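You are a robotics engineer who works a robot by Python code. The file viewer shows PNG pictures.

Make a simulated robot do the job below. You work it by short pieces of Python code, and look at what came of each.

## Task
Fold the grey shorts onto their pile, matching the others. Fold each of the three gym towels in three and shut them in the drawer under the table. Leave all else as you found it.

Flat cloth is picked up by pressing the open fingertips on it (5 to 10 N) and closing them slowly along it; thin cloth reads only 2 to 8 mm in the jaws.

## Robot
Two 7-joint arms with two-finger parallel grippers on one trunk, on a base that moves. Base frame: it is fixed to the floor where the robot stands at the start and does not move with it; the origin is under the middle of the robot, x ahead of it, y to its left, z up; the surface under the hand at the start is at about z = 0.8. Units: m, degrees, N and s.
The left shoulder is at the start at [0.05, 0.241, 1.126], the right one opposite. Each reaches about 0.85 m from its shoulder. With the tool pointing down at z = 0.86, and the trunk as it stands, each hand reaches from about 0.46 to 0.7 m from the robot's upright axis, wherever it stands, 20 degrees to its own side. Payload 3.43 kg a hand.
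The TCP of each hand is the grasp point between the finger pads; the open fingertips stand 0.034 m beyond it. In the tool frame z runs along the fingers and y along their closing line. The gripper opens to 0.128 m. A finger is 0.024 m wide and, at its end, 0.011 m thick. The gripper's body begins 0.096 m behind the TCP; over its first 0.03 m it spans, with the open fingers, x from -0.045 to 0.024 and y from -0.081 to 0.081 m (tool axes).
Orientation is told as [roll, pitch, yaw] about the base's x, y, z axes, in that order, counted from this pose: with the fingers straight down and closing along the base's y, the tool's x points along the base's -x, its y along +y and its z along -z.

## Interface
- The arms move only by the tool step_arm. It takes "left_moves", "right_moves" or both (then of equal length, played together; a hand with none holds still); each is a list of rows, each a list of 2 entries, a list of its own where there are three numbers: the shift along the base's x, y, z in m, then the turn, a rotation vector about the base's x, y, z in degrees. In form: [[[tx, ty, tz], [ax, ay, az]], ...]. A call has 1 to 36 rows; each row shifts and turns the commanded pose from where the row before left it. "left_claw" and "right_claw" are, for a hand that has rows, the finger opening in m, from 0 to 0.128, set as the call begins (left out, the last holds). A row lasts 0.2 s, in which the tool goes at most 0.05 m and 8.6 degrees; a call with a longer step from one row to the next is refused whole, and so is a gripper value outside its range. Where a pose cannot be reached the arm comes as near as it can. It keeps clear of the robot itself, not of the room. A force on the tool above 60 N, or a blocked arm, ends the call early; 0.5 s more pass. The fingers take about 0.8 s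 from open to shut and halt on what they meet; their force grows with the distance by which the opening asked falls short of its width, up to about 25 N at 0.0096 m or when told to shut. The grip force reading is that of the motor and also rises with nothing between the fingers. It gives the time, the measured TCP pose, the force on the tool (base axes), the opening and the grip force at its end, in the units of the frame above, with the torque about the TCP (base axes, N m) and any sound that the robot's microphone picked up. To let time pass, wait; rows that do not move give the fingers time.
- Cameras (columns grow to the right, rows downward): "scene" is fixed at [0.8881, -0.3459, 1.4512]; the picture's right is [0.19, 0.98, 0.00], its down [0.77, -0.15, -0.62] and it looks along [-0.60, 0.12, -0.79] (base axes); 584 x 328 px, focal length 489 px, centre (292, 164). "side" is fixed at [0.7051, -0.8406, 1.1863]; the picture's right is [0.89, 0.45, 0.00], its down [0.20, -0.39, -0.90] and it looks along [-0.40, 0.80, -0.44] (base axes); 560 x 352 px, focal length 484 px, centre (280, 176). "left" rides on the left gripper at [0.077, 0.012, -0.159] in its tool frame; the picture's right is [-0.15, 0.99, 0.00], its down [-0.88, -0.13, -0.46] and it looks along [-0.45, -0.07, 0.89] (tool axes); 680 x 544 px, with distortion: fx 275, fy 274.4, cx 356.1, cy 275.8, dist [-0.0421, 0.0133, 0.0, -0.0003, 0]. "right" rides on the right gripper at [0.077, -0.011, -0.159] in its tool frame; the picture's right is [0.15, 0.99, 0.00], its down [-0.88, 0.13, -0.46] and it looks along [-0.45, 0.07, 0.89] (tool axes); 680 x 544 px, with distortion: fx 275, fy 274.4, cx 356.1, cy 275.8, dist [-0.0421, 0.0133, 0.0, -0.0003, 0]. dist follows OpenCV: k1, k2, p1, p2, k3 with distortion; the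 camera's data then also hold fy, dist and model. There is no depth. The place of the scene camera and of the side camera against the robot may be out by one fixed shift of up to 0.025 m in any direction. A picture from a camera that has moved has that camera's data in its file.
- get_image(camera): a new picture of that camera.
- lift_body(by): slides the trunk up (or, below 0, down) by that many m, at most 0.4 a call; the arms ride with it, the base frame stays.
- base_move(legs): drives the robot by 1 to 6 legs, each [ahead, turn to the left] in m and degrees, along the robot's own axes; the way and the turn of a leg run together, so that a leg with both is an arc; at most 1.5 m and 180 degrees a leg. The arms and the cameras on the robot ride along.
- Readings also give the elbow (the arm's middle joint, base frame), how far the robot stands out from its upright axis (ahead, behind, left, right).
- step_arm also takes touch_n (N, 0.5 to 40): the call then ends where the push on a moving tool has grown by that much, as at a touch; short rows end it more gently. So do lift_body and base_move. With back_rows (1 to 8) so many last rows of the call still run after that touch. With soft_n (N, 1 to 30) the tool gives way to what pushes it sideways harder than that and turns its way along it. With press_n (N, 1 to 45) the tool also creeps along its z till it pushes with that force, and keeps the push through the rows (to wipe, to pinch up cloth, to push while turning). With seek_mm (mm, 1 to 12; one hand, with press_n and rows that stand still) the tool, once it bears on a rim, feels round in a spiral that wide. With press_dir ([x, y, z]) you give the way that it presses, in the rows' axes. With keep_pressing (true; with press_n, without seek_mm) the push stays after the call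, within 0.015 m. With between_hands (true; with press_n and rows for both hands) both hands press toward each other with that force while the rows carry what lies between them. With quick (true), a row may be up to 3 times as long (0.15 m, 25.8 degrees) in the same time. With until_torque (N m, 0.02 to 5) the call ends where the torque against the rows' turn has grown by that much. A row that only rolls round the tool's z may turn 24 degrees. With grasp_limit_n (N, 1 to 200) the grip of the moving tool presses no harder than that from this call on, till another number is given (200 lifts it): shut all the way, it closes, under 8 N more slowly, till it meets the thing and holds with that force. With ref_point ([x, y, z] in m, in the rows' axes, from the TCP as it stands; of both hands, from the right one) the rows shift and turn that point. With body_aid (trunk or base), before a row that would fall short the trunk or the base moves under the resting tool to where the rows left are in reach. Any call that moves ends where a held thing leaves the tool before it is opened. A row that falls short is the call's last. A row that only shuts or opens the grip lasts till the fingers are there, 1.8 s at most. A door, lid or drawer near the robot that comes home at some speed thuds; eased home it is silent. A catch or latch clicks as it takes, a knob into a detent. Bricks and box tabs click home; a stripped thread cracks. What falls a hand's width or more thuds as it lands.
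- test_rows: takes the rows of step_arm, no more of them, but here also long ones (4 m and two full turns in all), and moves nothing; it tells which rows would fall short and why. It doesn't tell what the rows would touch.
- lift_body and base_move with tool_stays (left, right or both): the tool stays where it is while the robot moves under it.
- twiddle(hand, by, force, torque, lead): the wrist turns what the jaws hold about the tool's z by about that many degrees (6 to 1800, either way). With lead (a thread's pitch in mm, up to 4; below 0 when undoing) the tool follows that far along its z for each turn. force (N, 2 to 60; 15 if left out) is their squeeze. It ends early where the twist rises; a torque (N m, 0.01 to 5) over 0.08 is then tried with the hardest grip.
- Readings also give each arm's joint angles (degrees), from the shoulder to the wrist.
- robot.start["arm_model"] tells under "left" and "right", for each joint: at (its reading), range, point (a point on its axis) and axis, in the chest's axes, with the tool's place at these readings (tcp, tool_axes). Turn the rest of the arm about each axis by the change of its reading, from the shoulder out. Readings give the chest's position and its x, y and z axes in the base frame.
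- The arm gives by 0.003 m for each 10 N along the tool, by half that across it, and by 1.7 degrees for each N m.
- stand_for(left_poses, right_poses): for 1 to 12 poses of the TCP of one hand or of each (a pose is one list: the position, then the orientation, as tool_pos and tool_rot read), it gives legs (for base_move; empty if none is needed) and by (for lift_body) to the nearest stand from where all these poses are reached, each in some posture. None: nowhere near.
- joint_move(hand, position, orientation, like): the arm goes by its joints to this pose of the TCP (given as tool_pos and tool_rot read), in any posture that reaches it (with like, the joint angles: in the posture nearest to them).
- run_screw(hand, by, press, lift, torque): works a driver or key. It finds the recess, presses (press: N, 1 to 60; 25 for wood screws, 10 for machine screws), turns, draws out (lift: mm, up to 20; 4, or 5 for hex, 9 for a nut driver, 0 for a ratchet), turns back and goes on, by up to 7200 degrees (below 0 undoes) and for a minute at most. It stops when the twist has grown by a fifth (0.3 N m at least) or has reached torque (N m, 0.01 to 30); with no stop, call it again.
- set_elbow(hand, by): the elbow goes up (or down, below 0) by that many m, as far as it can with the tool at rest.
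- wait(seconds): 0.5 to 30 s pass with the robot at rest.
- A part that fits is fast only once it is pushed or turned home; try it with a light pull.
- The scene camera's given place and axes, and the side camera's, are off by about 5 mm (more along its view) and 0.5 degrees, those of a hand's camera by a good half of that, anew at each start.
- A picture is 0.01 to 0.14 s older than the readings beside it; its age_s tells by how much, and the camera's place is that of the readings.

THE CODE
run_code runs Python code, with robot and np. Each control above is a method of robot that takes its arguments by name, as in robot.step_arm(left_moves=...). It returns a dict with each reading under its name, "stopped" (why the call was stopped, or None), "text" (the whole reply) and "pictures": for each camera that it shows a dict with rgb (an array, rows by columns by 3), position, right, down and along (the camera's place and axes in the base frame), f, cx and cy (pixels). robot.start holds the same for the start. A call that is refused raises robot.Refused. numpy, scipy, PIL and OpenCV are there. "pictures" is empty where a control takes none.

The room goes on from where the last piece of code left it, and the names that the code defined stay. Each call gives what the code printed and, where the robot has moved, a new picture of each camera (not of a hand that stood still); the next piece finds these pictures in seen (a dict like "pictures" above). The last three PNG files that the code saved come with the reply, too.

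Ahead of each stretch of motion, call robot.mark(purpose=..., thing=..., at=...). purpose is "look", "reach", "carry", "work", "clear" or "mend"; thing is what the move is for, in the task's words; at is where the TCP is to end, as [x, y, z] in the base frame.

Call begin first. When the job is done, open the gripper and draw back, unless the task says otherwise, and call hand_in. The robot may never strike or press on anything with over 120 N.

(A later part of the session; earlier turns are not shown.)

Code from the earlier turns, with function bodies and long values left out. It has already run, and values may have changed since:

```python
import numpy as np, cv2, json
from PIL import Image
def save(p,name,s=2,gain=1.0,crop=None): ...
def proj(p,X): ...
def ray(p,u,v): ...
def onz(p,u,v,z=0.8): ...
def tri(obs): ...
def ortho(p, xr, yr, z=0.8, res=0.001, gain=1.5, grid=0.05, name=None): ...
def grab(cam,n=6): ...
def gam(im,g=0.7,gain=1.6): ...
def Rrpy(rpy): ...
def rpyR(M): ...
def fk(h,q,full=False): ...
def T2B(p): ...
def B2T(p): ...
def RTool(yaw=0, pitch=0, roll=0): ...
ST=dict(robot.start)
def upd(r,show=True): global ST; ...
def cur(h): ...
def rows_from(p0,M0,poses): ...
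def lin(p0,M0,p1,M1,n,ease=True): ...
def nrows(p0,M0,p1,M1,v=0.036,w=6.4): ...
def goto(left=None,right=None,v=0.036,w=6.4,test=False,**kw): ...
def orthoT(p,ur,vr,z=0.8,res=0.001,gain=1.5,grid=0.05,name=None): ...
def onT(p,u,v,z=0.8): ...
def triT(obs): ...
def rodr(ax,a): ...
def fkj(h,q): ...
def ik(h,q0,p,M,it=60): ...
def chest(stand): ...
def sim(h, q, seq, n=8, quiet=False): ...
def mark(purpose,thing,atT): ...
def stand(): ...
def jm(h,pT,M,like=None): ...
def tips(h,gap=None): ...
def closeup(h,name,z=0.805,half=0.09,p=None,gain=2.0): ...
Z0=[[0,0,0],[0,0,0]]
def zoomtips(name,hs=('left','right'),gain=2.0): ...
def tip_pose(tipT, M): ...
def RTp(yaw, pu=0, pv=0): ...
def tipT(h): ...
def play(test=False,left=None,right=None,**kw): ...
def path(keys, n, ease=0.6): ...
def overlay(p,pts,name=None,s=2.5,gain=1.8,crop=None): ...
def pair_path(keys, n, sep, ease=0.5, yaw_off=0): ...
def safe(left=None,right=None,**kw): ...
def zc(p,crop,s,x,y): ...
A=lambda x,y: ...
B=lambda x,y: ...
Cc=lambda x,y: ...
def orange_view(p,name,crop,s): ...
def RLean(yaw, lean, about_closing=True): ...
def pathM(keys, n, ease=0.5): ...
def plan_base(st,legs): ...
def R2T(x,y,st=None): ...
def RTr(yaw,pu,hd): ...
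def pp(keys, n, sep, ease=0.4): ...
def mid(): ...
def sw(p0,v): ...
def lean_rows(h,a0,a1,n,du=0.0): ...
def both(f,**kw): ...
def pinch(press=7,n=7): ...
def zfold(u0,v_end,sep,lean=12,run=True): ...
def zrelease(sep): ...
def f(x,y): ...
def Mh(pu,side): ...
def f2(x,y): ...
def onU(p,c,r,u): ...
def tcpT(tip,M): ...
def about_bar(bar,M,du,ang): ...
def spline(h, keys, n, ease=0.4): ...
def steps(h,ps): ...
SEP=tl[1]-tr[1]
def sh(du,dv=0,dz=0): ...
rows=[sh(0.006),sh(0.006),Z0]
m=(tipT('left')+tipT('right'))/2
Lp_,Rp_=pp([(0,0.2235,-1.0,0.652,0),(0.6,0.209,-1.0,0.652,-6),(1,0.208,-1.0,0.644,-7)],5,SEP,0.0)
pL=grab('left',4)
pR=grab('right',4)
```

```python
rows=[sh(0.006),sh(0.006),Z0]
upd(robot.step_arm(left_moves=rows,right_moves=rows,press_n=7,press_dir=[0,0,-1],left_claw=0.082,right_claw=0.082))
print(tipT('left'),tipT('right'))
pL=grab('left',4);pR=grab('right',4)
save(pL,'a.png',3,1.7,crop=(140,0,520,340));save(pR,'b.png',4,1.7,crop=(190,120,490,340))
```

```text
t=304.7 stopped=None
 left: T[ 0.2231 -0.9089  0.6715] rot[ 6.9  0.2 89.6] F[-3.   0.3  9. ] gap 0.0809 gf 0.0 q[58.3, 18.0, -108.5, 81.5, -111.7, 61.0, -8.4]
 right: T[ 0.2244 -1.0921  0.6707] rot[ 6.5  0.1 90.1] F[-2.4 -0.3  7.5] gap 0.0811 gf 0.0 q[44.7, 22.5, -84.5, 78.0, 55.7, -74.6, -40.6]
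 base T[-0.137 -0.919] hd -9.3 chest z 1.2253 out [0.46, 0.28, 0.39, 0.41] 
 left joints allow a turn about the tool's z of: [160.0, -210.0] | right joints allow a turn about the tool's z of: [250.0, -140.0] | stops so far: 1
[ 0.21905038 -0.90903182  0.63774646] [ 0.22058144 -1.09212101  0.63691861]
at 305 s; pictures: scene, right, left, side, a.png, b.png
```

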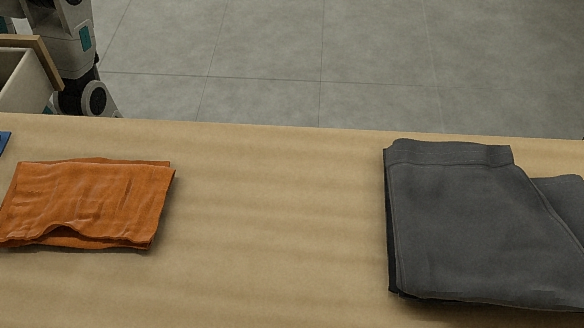

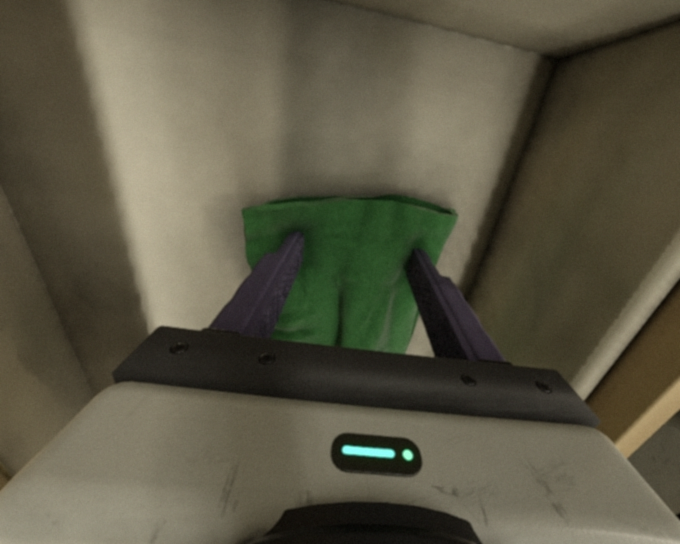

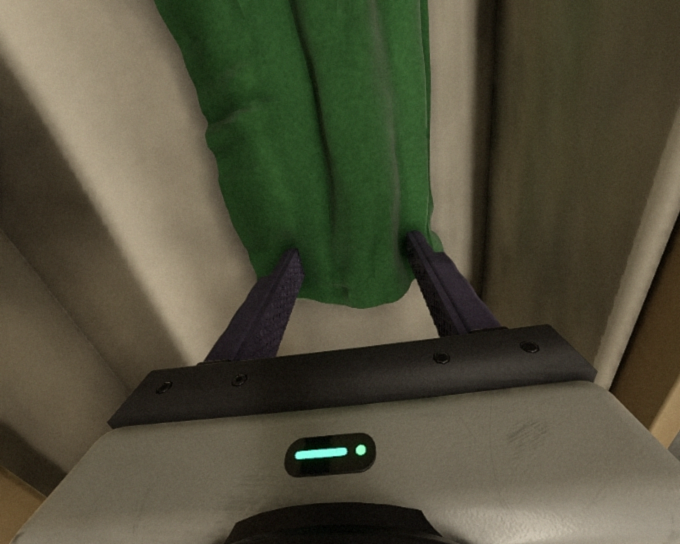

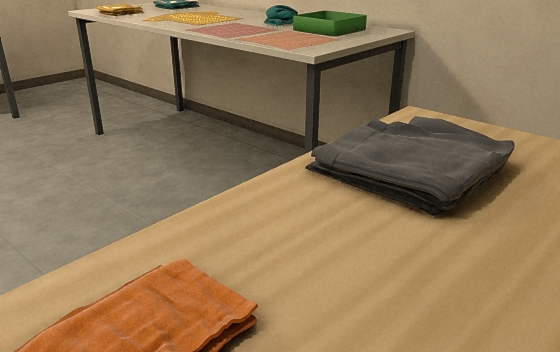

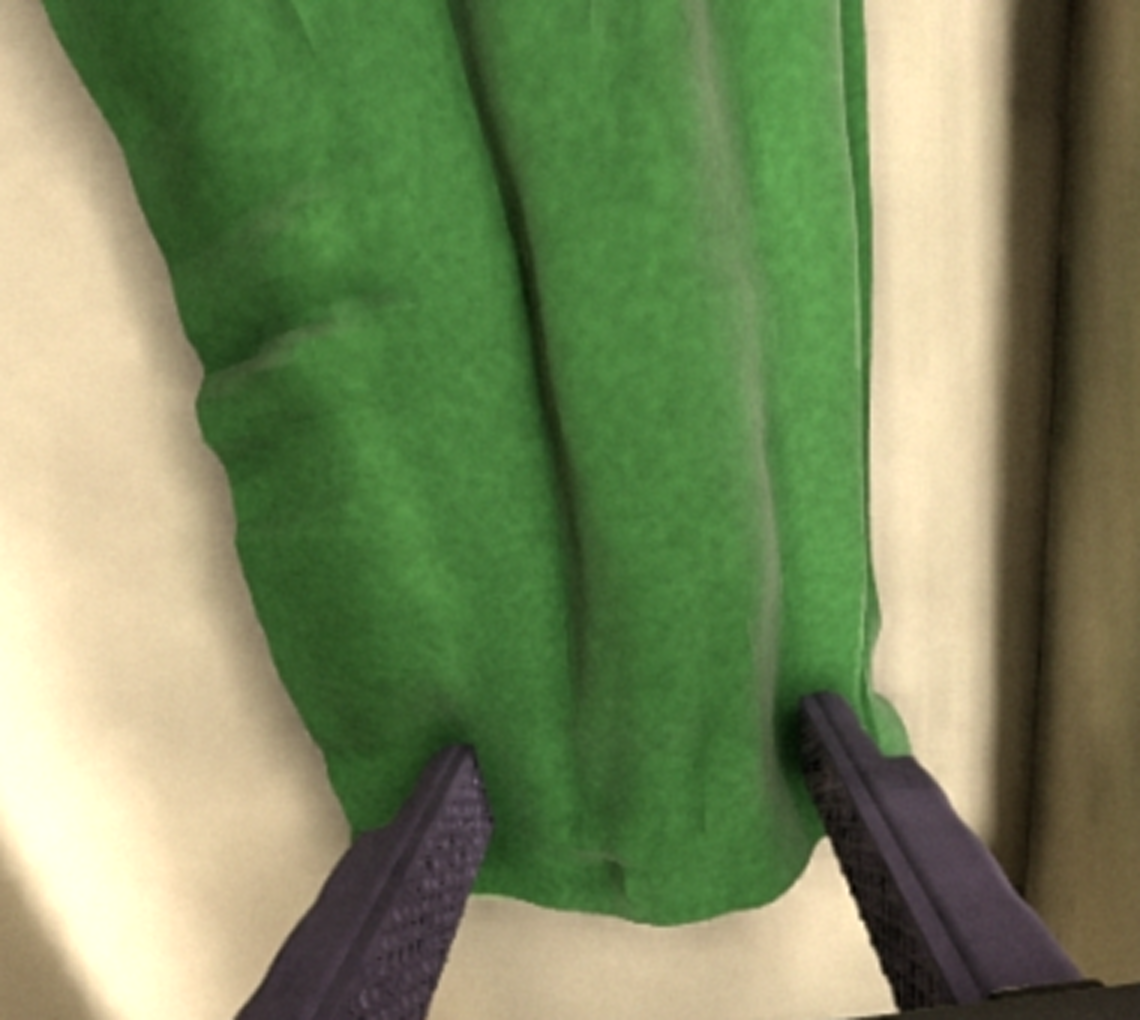

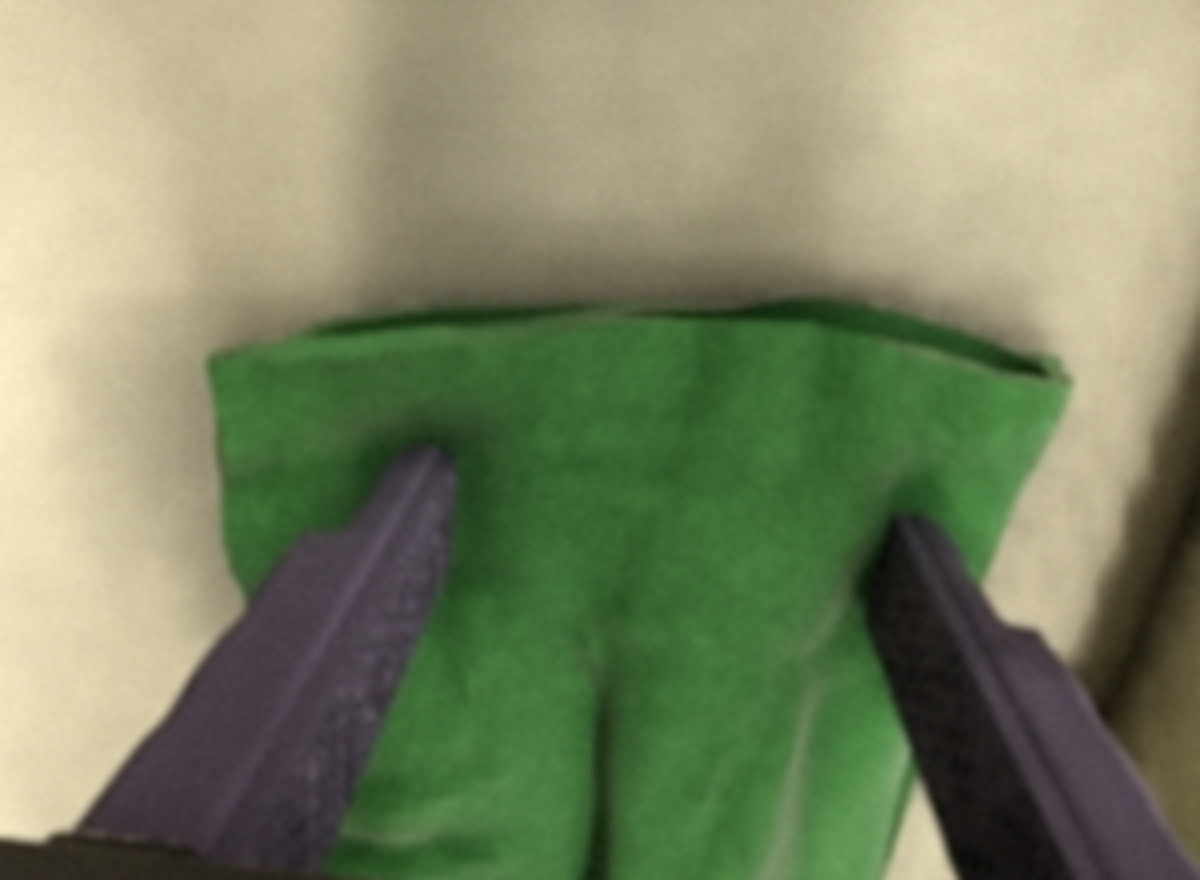

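```python
def shr(du,dpu,dz=0): return [[float(x) for x in T2B([du,0,dz])],[float(x) for x in T2B([0,-dpu,0])]]
rows=[shr(0.003,2,-0.001),shr(0.003,2,-0.001),Z0,Z0]
upd(robot.step_arm(left_moves=rows,right_moves=rows,press_n=7,press_dir=[0,0,-1],left_claw=0.102,right_claw=0.102))
print(tipT('left'),tipT('right'))
pL=grab('left',4);pR=grab('right',4)
save(pL,'a.png',3,1.7,crop=(140,0,520,340));save(pR,'b.png',4,1.7,crop=(190,120,490,340))
```

```text
t=305.7 stopped=None
 left: T[ 0.2293 -0.9084  0.6702] rot[ 2.9  0.3 89.5] F[-1.9 -0.3  4.8] gap 0.1017 gf 0.1 q[58.6, 18.4, -109.7, 83.6, -117.3, 60.2, -3.8]
 right: T[ 0.2302 -1.0922  0.6691] rot[ 2.7  0.2 90.2] F[-0.4 -1.2  5.3] gap 0.1011 gf 0.1 q[44.1, 23.7, -85.0, 80.4, 51.8, -72.3, -38.2]
 base T[-0.137 -0.919] hd -9.3 chest z 1.2253 out [0.46, 0.28, 0.39, 0.41] 
 left joints allow a turn about the tool's z of: [170.0, -210.0] | right joints allow a turn about the tool's z of: [250.0, -140.0] | stops so far: 1
[ 0.22756754 -0.90851984  0.63624401] [ 0.22855514 -1.09232701  0.63513795]
at 306 s; pictures: scene, right, left, side, a.png, b.png
```

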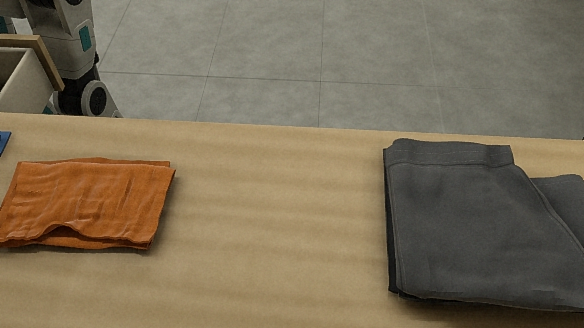

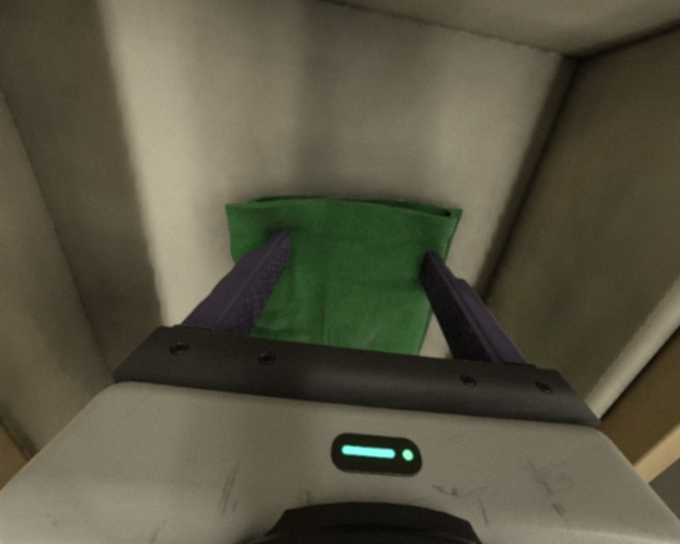

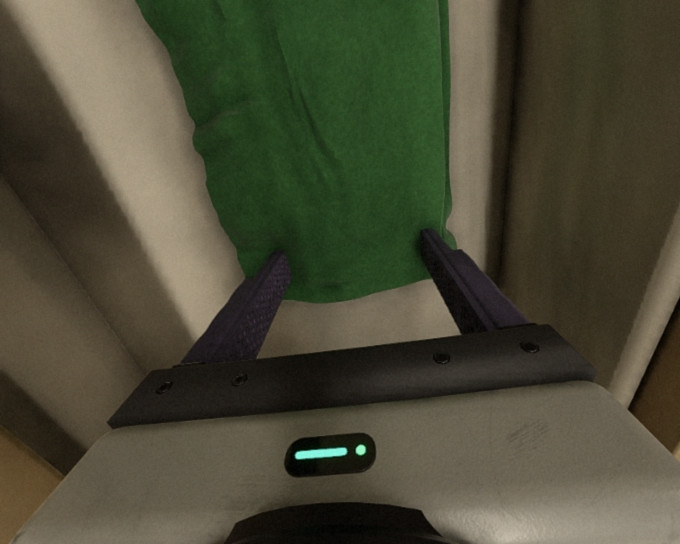

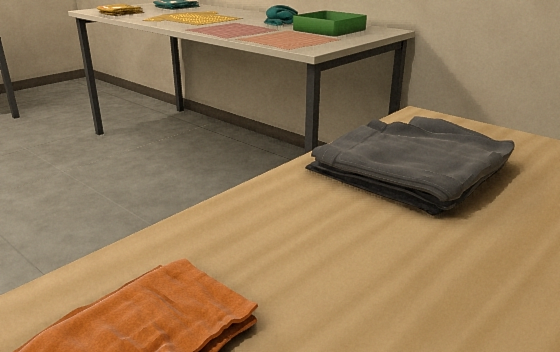

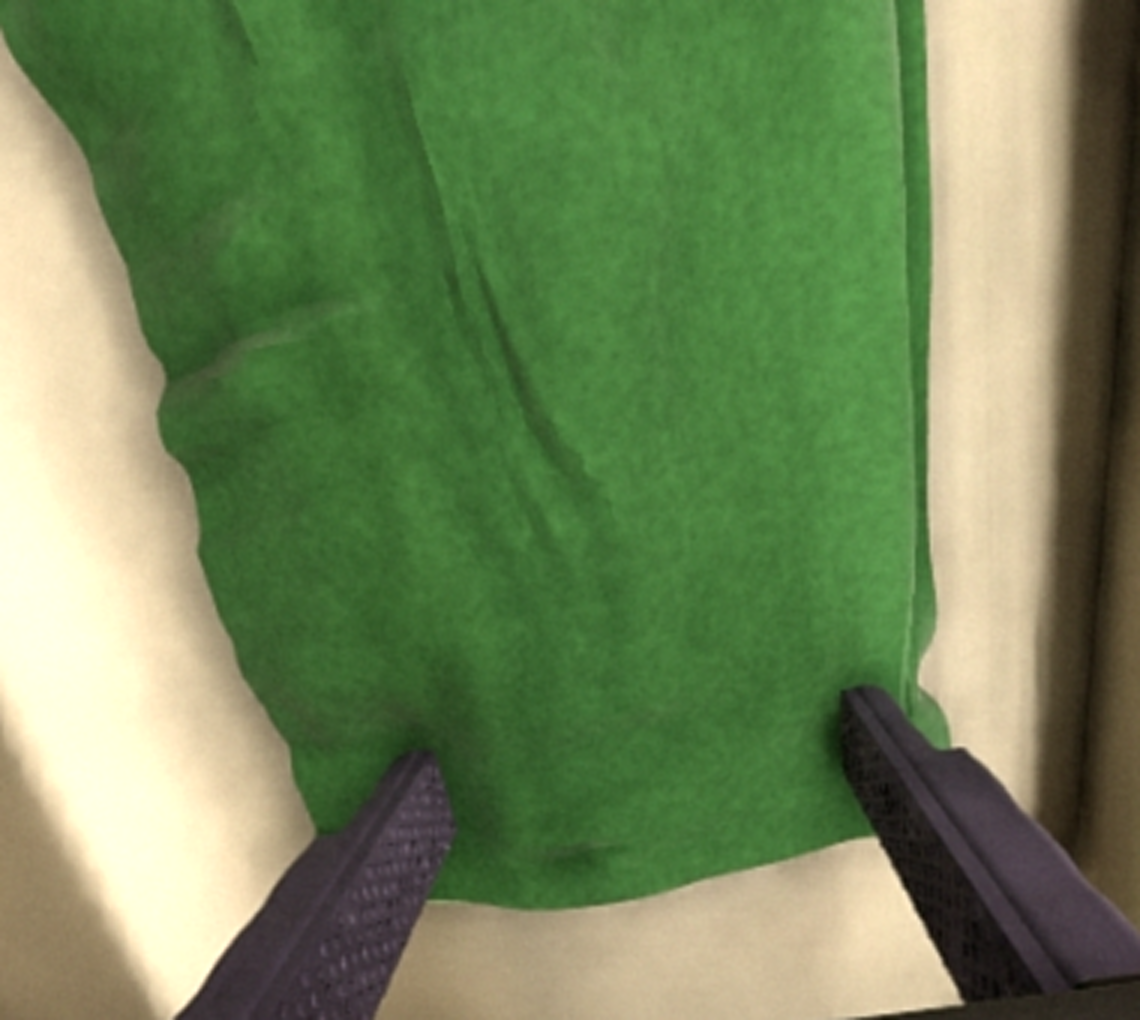

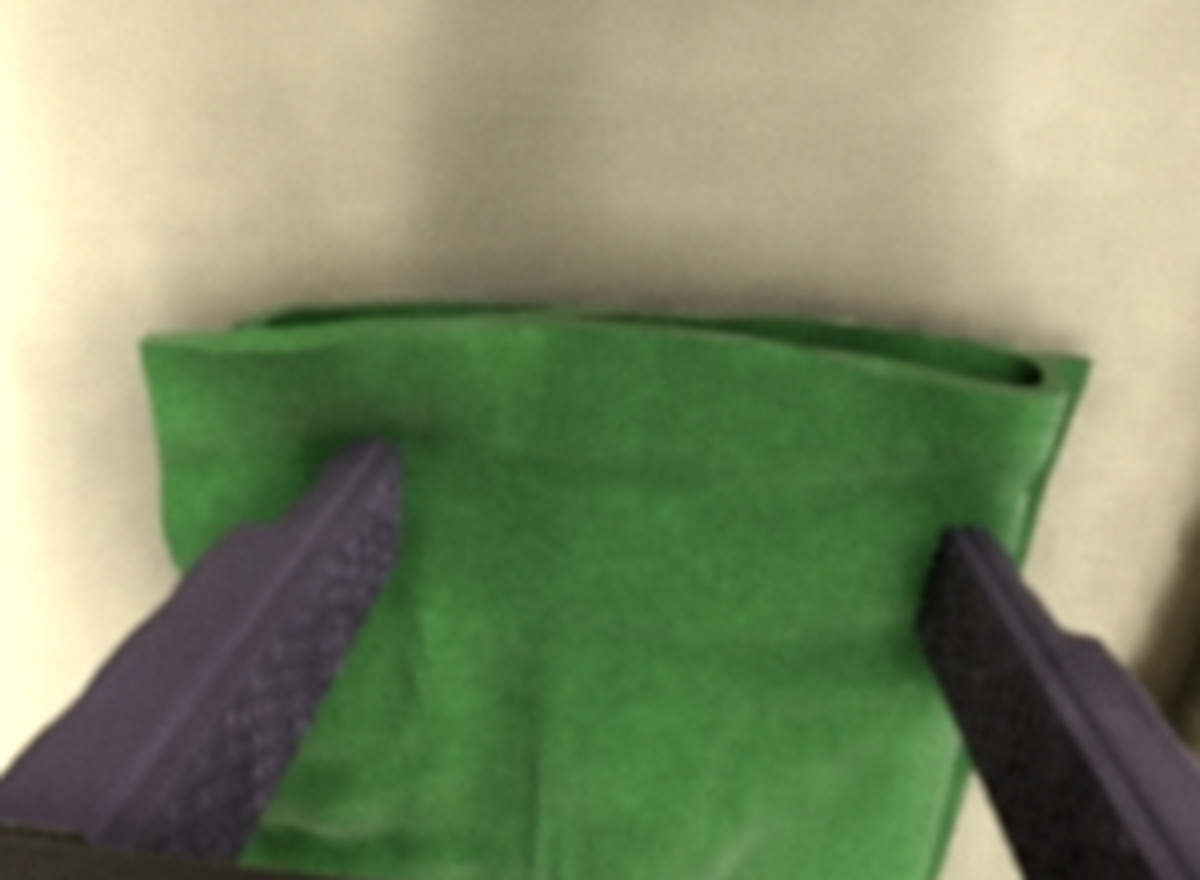

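```python
m=(tipT('left')+tipT('right'))/2
mark('clear','green towel',[0.25,-0.99,0.90])
Lp_,Rp_=pp([(0,m[0],m[1],m[2],-3),(0.3,m[0],m[1],0.70,-1),(1,0.26,-0.99,0.87,3)],8,SEP,0.4)
print(steps('left',Lp_))
r=safe(left=Lp_,right=Rp_)
pL=grab('left',5);pR=grab('right',5); L41,R41=pL,pR
orthoT(pL,(0.09,0.37),(-1.16,-0.78),0.632,0.0005,1.9,0.02,'a.png')
orthoT(pR,(0.09,0.37),(-1.24,-0.9),0.632,0.0005,1.9,0.02,'b.png')
orthoT(pL,(0.33,0.62),(-0.94,-0.70),0.808,0.0005,1.7,0.02,'c.png')
```

```text
(np.float64(0.037), np.float64(0.9))
t=307.9 stopped=None
 left: T[ 0.2578 -0.897   0.9024] rot[-2.8 -0.3 90.3] F[-0.9  1.2 -1. ] gap 0.102 gf 0.1 q[82.4, 29.5, -98.2, 113.3, -103.7, 82.3, 5.1]
 right: T[ 0.2584 -1.0831  0.9011] rot[-2.9  0.  89.7] F[ 0.4 -0.3 -0.1] gap 0.102 gf 0.1 q[62.0, 29.9, -73.6, 108.4, 64.9, -97.4, -26.2]
 base T[-0.137 -0.919] hd -9.3 chest z 1.2248 out [0.48, 0.28, 0.44, 0.44] 
 left joints allow a turn about the tool's z of: [180.0, -170.0] | right joints allow a turn about the tool's z of: [210.0, -150.0] | stops so far: 1
at 308 s; pictures: scene, right, left, side, a.png, b.png, c.png
```

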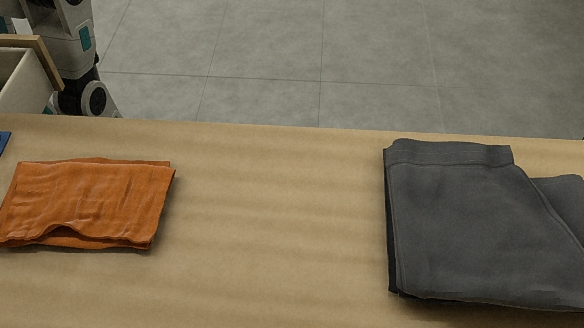

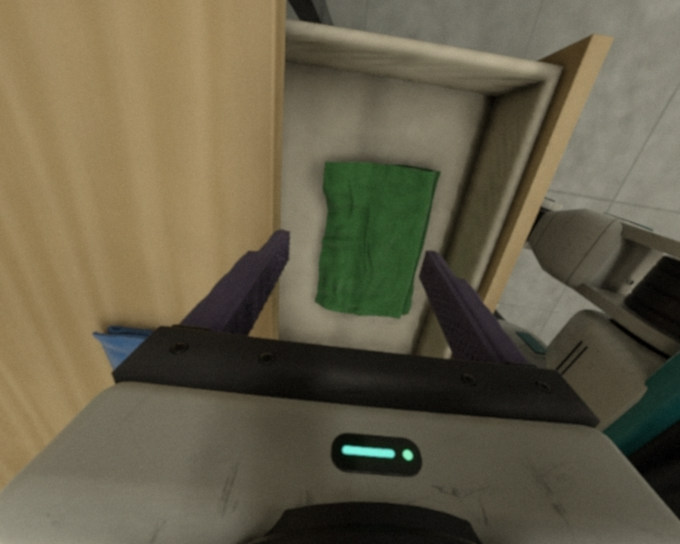

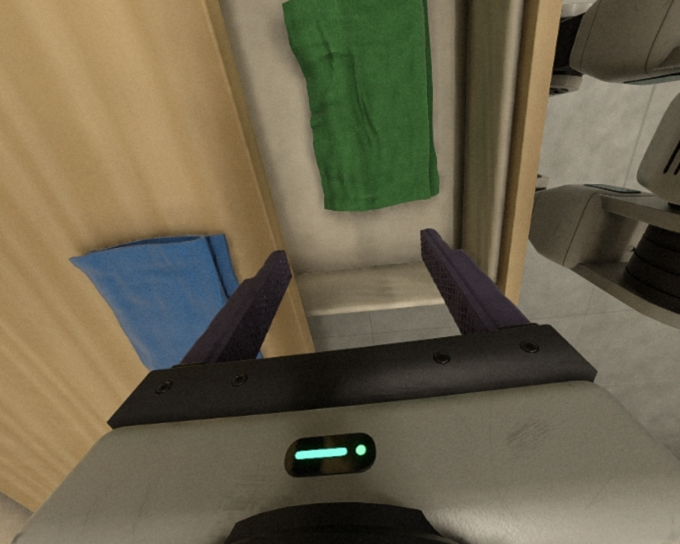

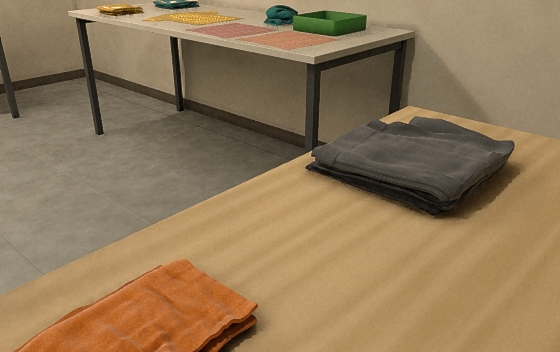

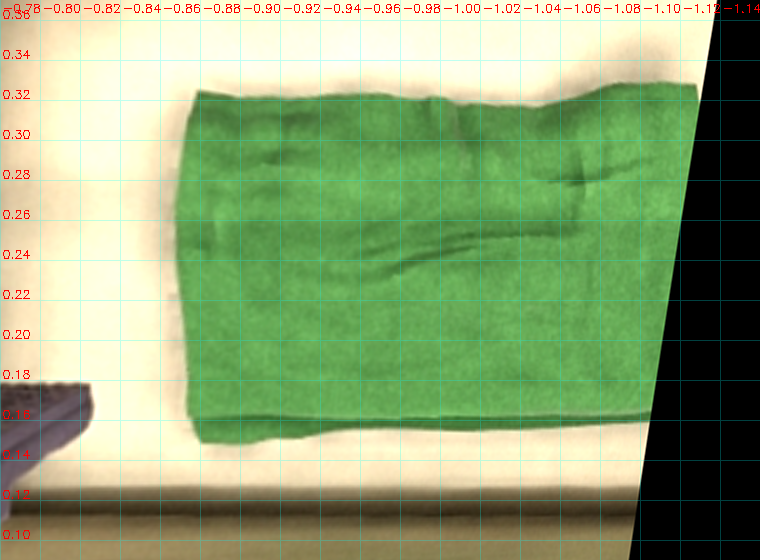

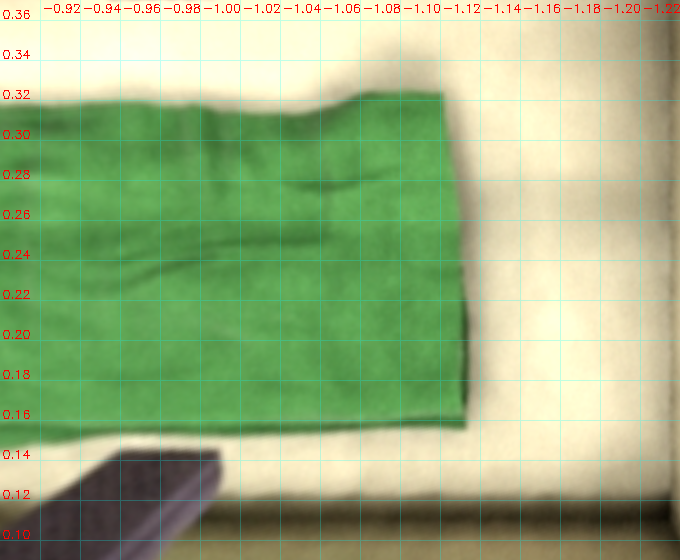

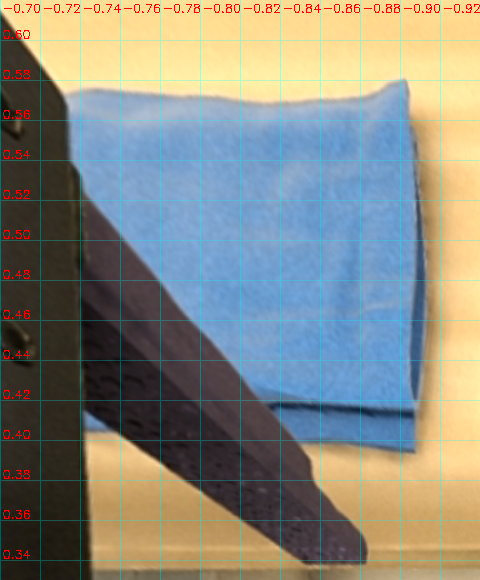

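```python
mark('reach','blue towel',[0.436,-0.772,0.842])
r=upd(robot.base_move(legs=[[0.0,17]]))
Mv=RTp(90,8,0)
Lp_=spline('left',[(1,[0.425,-0.68,0.875],Mv)],8); Rp_=spline('right',[(1,[0.425,-0.865,0.875],Mv)],8)
print(steps('left',Lp_),steps('right',Rp_))
r=safe(left=Lp_,right=Rp_,left_claw=0.05,right_claw=0.05)
pL=grab('left',5);pR=grab('right',5); L42,R42=pL,pR
orthoT(pL,(0.33,0.62),(-0.86,-0.60),0.808,0.0004,1.7,0.02,'a.png')
orthoT(pR,(0.33,0.62),(-0.95,-0.74),0.808,0.0004,1.7,0.02,'b.png')
```

```text
t=309.4 stopped=None
 left: T[ 0.2352 -0.7851  0.9016] rot[ -2.8  -0.3 107.1] F[-2.   0.4 -0.8] gap 0.102 gf 0.0 q[82.3, 29.5, -98.3, 113.2, -103.8, 82.2, 5.0]
 right: T[ 0.2886 -0.9636  0.9014] rot[-2.800e+00 -1.000e-01  1.068e+02] F[1.1 0.1 0. ] gap 0.102 gf 0.1 q[62.0, 29.9, -73.6, 108.4, 65.0, -97.5, -26.5]
 base T[-0.131 -0.92 ] hd 7.4 chest z 1.2248 out [0.48, 0.28, 0.44, 0.44] 
 stops so far: 1
(np.float64(0.032), np.float64(2.7)) (np.float64(0.025), np.float64(2.7))
t=311.6 stopped=None
 left: T[ 0.4205 -0.679   0.9084] rot[-7.8  0.  90. ] F[-1.3 -0.3 -0.7] gap 0.0502 gf 0.0 q[83.4, 28.5, -94.8, 74.3, -98.5, 74.8, -50.1]
 right: T[ 0.4199 -0.8644  0.9089] rot[-7.7  0.2 90.1] F[-0.1 -0.3  0.8] gap 0.05 gf 0.1 q[69.9, 5.4, -72.5, 66.0, 58.4, -91.9, -26.7]
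 base T[-0.131 -0.919] hd 7.4 chest z 1.2248 out [0.64, 0.28, 0.44, 0.32] 
 left joints allow a turn about the tool's z of: [120.0, -220.0] | right joints allow a turn about the tool's z of: [220.0, -150.0] | stops so far: 1
at 312 s; pictures: scene, right, left, side, a.png, b.png
```

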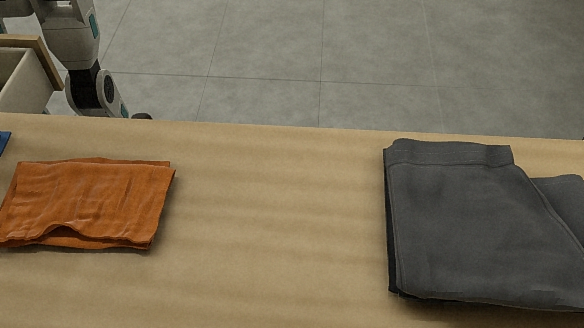

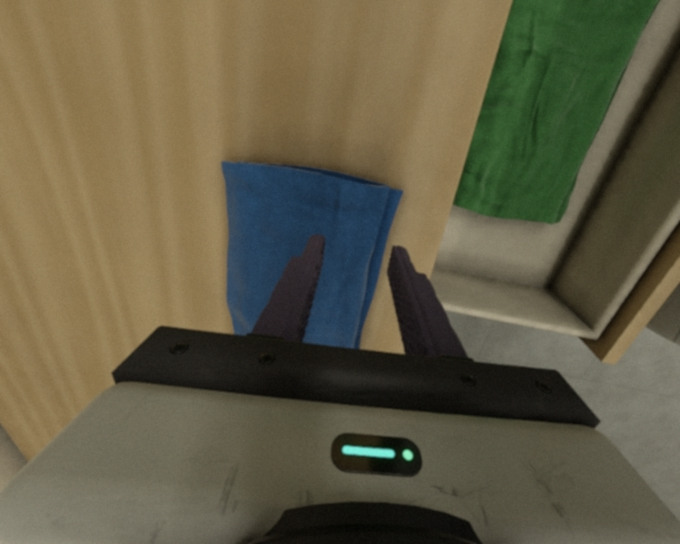

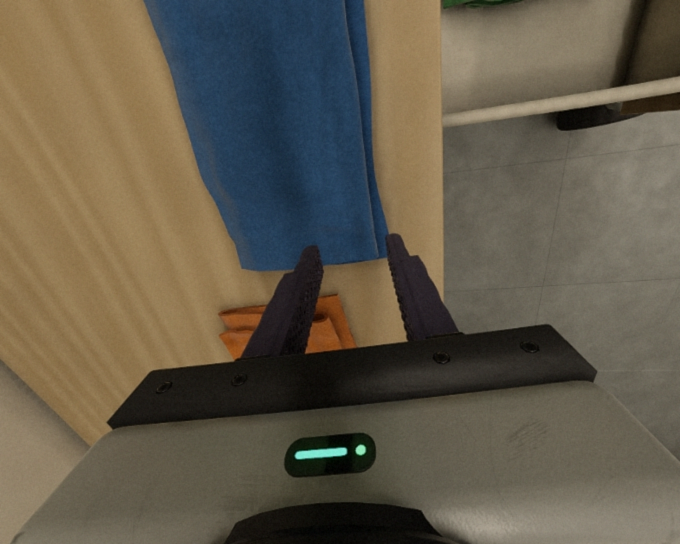

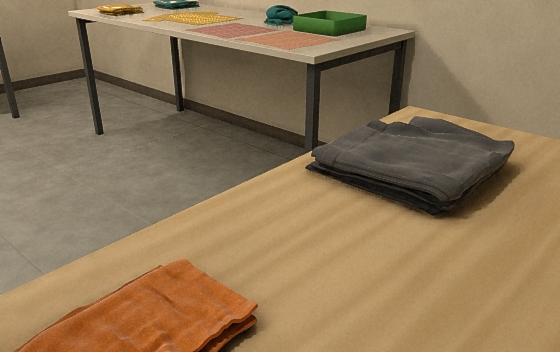

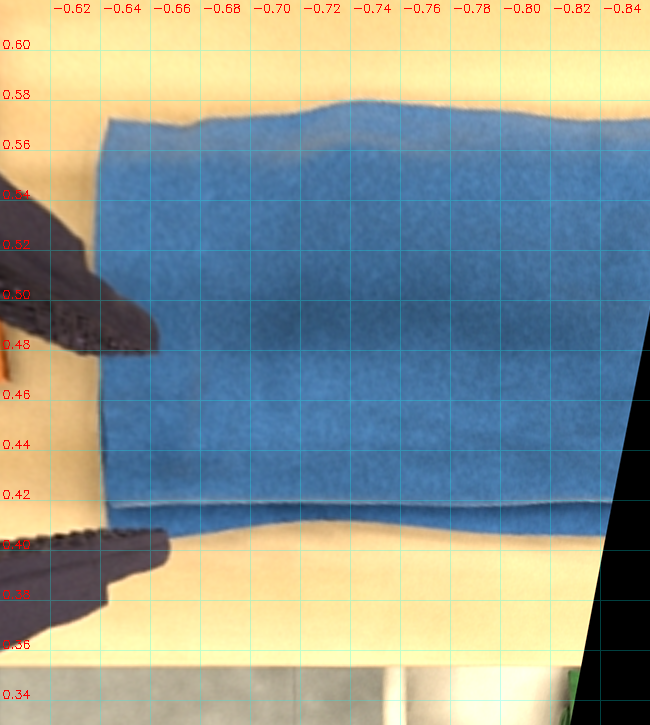

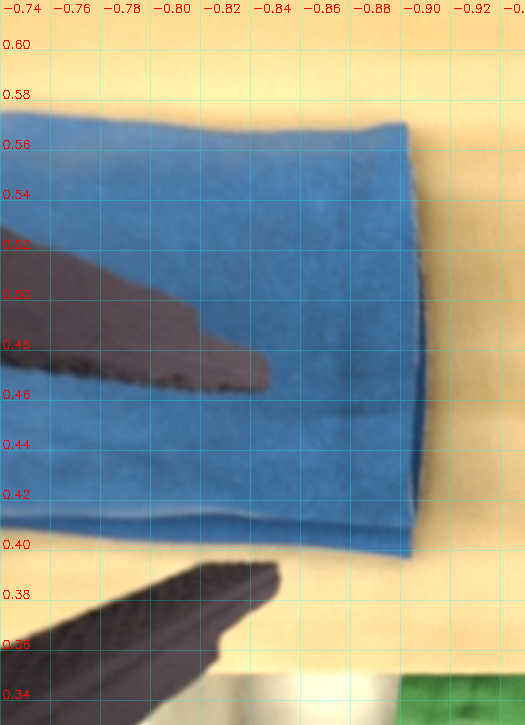

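```python
Mv=RTp(90,8,0)
gl=tip_pose([0.440,-0.677,0.824],Mv); gr=tip_pose([0.4365,-0.866,0.824],Mv)
r=safe(left=lin(*cur('left'),*gl,4),right=lin(*cur('right'),*gr,4))
def tipmarks(h,z_near,z_far,name=None):
    p_=grab(h,4); p,M=cur(h); g=ST[h+'_finger_gap']; pts=[]
    for s in (-1,1):
        for off in (0,0.011):
            for x in np.linspace(-0.012,0.012,3):
                q=p+M@np.array([x,s*(g/2+off),0.034]); near=B2T(q)[0]<tipT(h)[0]
                q=q.copy(); q[2]=z_near if near else z_far; pts.append(q)
    return overlay(p_,pts,None,4,1.9,crop=(256,150,456,330))
Image.fromarray(np.hstack([tipmarks('left',0.8036,0.811),tipmarks('right',0.8036,0.811)])).save('a.png')
```

```text
t=312.8 stopped=None
 left: T[ 0.4343 -0.6778  0.8576] rot[-8.2  0.  90. ] F[-1.   1.2 -1. ] gap 0.0502 gf 0.0 q[78.5, 24.8, -95.9, 66.1, -100.4, 69.5, -53.4]
 right: T[ 0.4317 -0.8666  0.8569] rot[-8.2 -0.3 90.1] F[ 0.1 -0.5 -0.7] gap 0.05 gf 0.1 q[66.1, 3.9, -74.1, 59.2, 55.5, -84.8, -30.1]
 base T[-0.131 -0.919] hd 7.4 chest z 1.2248 out [0.65, 0.28, 0.42, 0.31] 
 left joints allow a turn about the tool's z of: [120.0, -230.0] | right joints allow a turn about the tool's z of: [220.0, -140.0] | stops so far: 1
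at 313 s; pictures: scene, right, left, side, a.png
```

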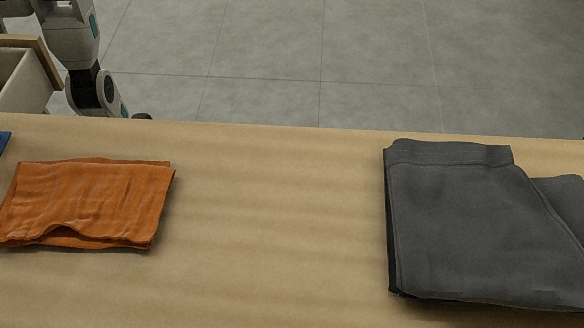

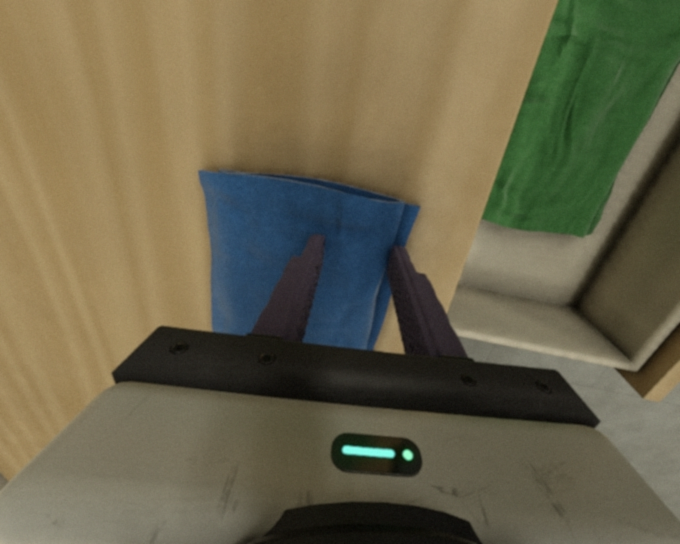

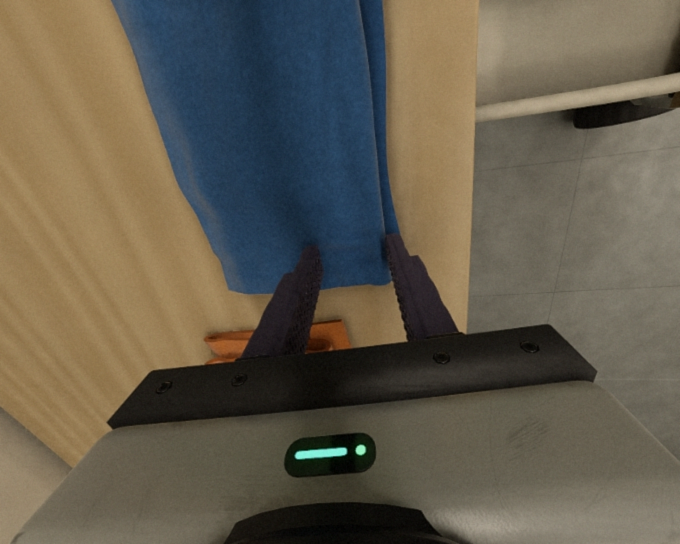

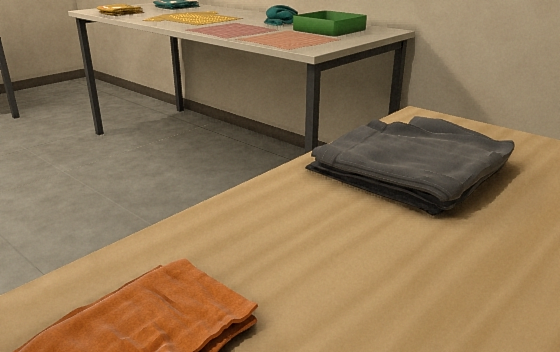

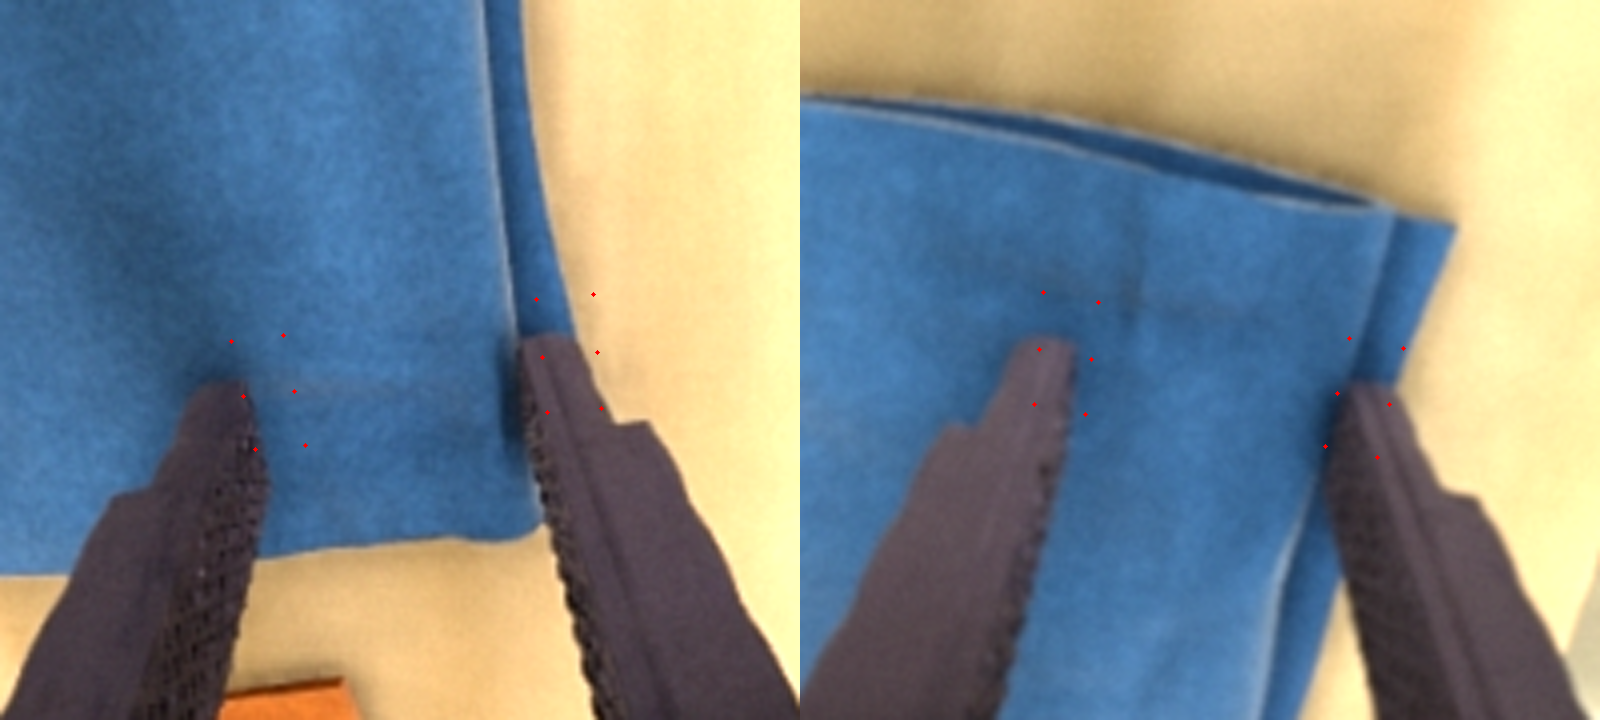

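```python
mark('work','blue towel',[0.432,-0.772,0.842])
tl,tr=tipT('left'),tipT('right')
gl=tip_pose([tl[0]-0.001,tl[1],0.814],Mv); gr=tip_pose([tr[0]-0.0025,tr[1],0.814],Mv)
r=play(left=lin(*cur('left'),*gl,2),right=lin(*cur('right'),*gr,2))
upd(robot.step_arm(left_moves=[Z0]*8,right_moves=[Z0]*8,press_n=8,press_dir=[0,0,-1]))
print(tipT('left'),tipT('right'))
zoomtips('a.png',gain=1.9)
```

```text
t=313.6 stopped=None
 left: T[ 0.4338 -0.6777  0.8483] rot[-8.2  0.  90. ] F[-0.7  0.2 -0.1] gap 0.0502 gf 0.1 q[77.6, 24.5, -96.1, 65.5, -100.8, 68.5, -53.5]
 right: T[ 0.4293 -0.8659  0.8485] rot[-8.3  0.2 90.1] F[ 1.1 -0.7  0.9] gap 0.05 gf 0.1 q[65.4, 3.4, -74.6, 58.8, 54.8, -84.3, -29.8]
 base T[-0.131 -0.919] hd 7.4 chest z 1.2248 out [0.65, 0.28, 0.42, 0.31] 
 left joints allow a turn about the tool's z of: [110.0, -230.0] | right joints allow a turn about the tool's z of: [220.0, -140.0] | stops so far: 1
t=315.3 stopped=None
 left: T[ 0.4336 -0.6775  0.842 ] rot[-8.2  0.  90. ] F[-1.5  1.6  8.1] gap 0.0502 gf 0.0 q[76.9, 24.0, -96.2, 64.4, -101.0, 67.9, -54.0]
 right: T[ 0.4292 -0.8658  0.8426] rot[-8.4  0.2 90.1] F[ 1.2 -1.1  7. ] gap 0.0496 gf 0.0 q[64.9, 3.1, -74.8, 57.7, 54.4, -83.5, -30.2]
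 base T[-0.131 -0.919] hd 7.5 chest z 1.2249 out [0.65, 0.28, 0.42, 0.31] 
 left joints allow a turn about the tool's z of: [110.0, -230.0] | right joints allow a turn about the tool's z of: [220.0, -140.0] | stops so far: 1
[ 0.43846112 -0.67748779  0.80834761] [ 0.434118   -0.86594839  0.80896495]
at 315 s; pictures: scene, right, left, side, a.png
```

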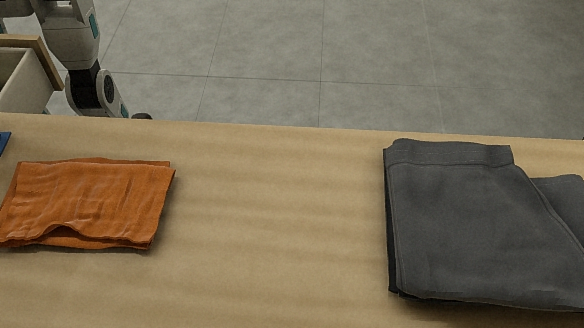

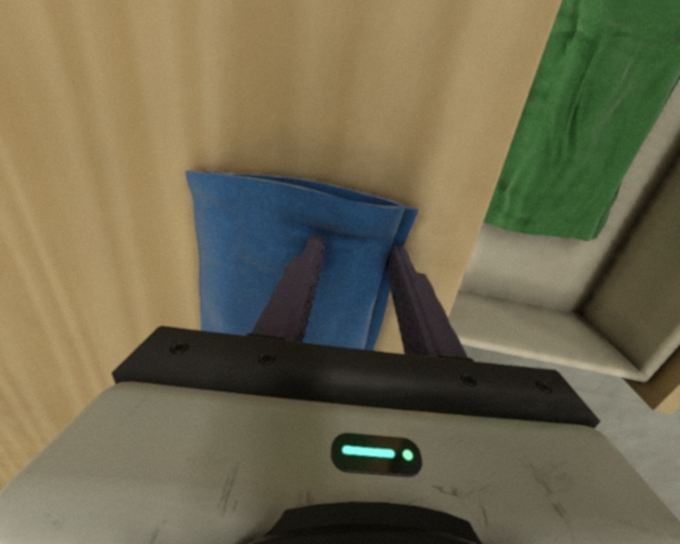

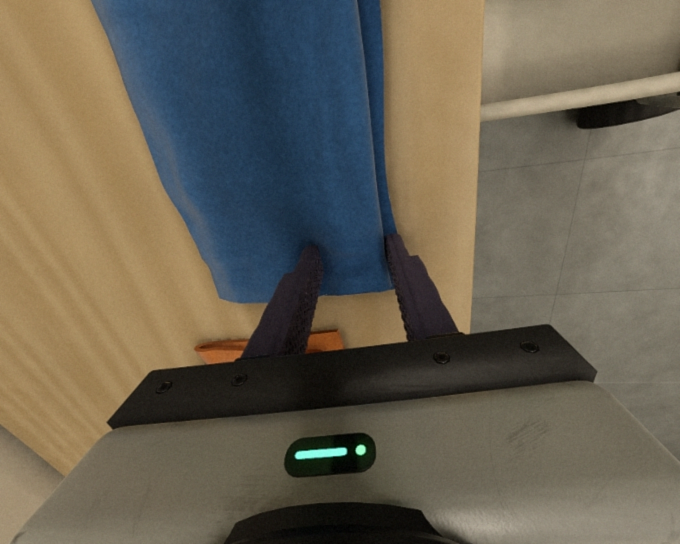

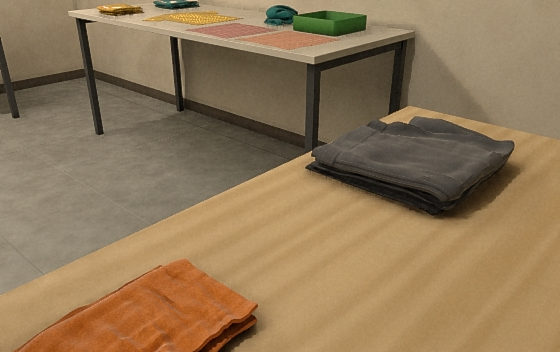

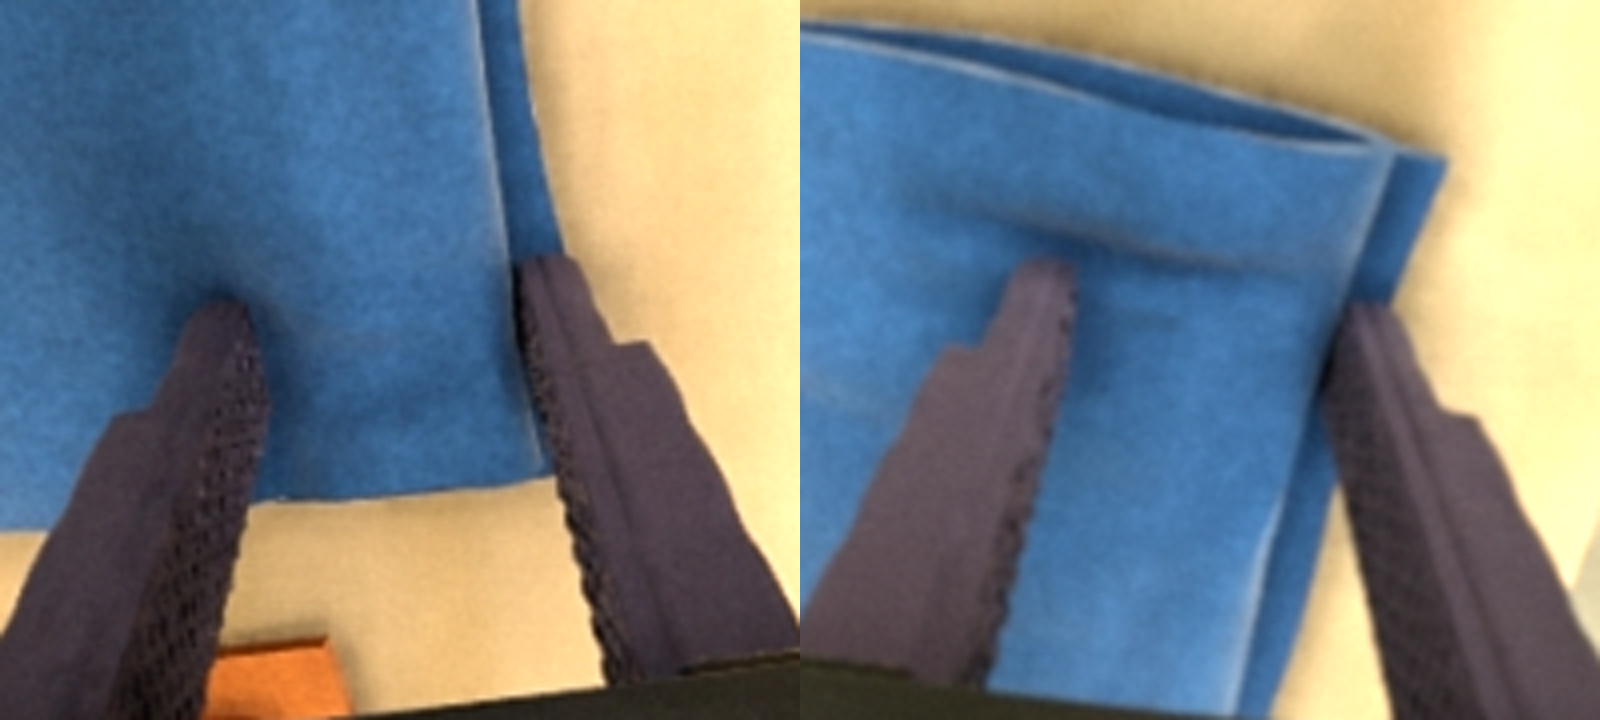

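```python
rows=[Z0]*7+[shr(-0.0002,0.45,-0.0001)]*10
upd(robot.step_arm(left_moves=rows,right_moves=rows,press_n=8,press_dir=[0,0,-1],left_claw=0,right_claw=0,grasp_limit_n=7.9))
print(tipT('left'),tipT('right'))
zoomtips('a.png',gain=1.9)
```

```text
t=321.9 stopped=None
 left: T[ 0.4329 -0.6786  0.8413] rot[-12.9   0.   90.1] F[-0.4  0.1  8.4] gap 0.0182 gf 6.6 q[76.7, 27.1, -97.2, 71.0, -106.0, 63.9, -48.5]
 right: T[ 0.4269 -0.865   0.8412] rot[-12.9   0.   90.3] F[-0.1  0.2  9.1] gap 0.0186 gf 6.7 q[63.6, 5.2, -76.2, 64.0, 50.1, -82.2, -25.7]
 base T[-0.131 -0.919] hd 7.5 chest z 1.2249 out [0.64, 0.28, 0.43, 0.32] 
 left joints allow a turn about the tool's z of: [120.0, -230.0] | right joints allow a turn about the tool's z of: [220.0, -150.0] | stops so far: 1
[ 0.44046453 -0.67860152  0.80815812] [ 0.4344508  -0.86495747  0.80805812]
at 322 s; pictures: scene, right, left, side, a.png
```

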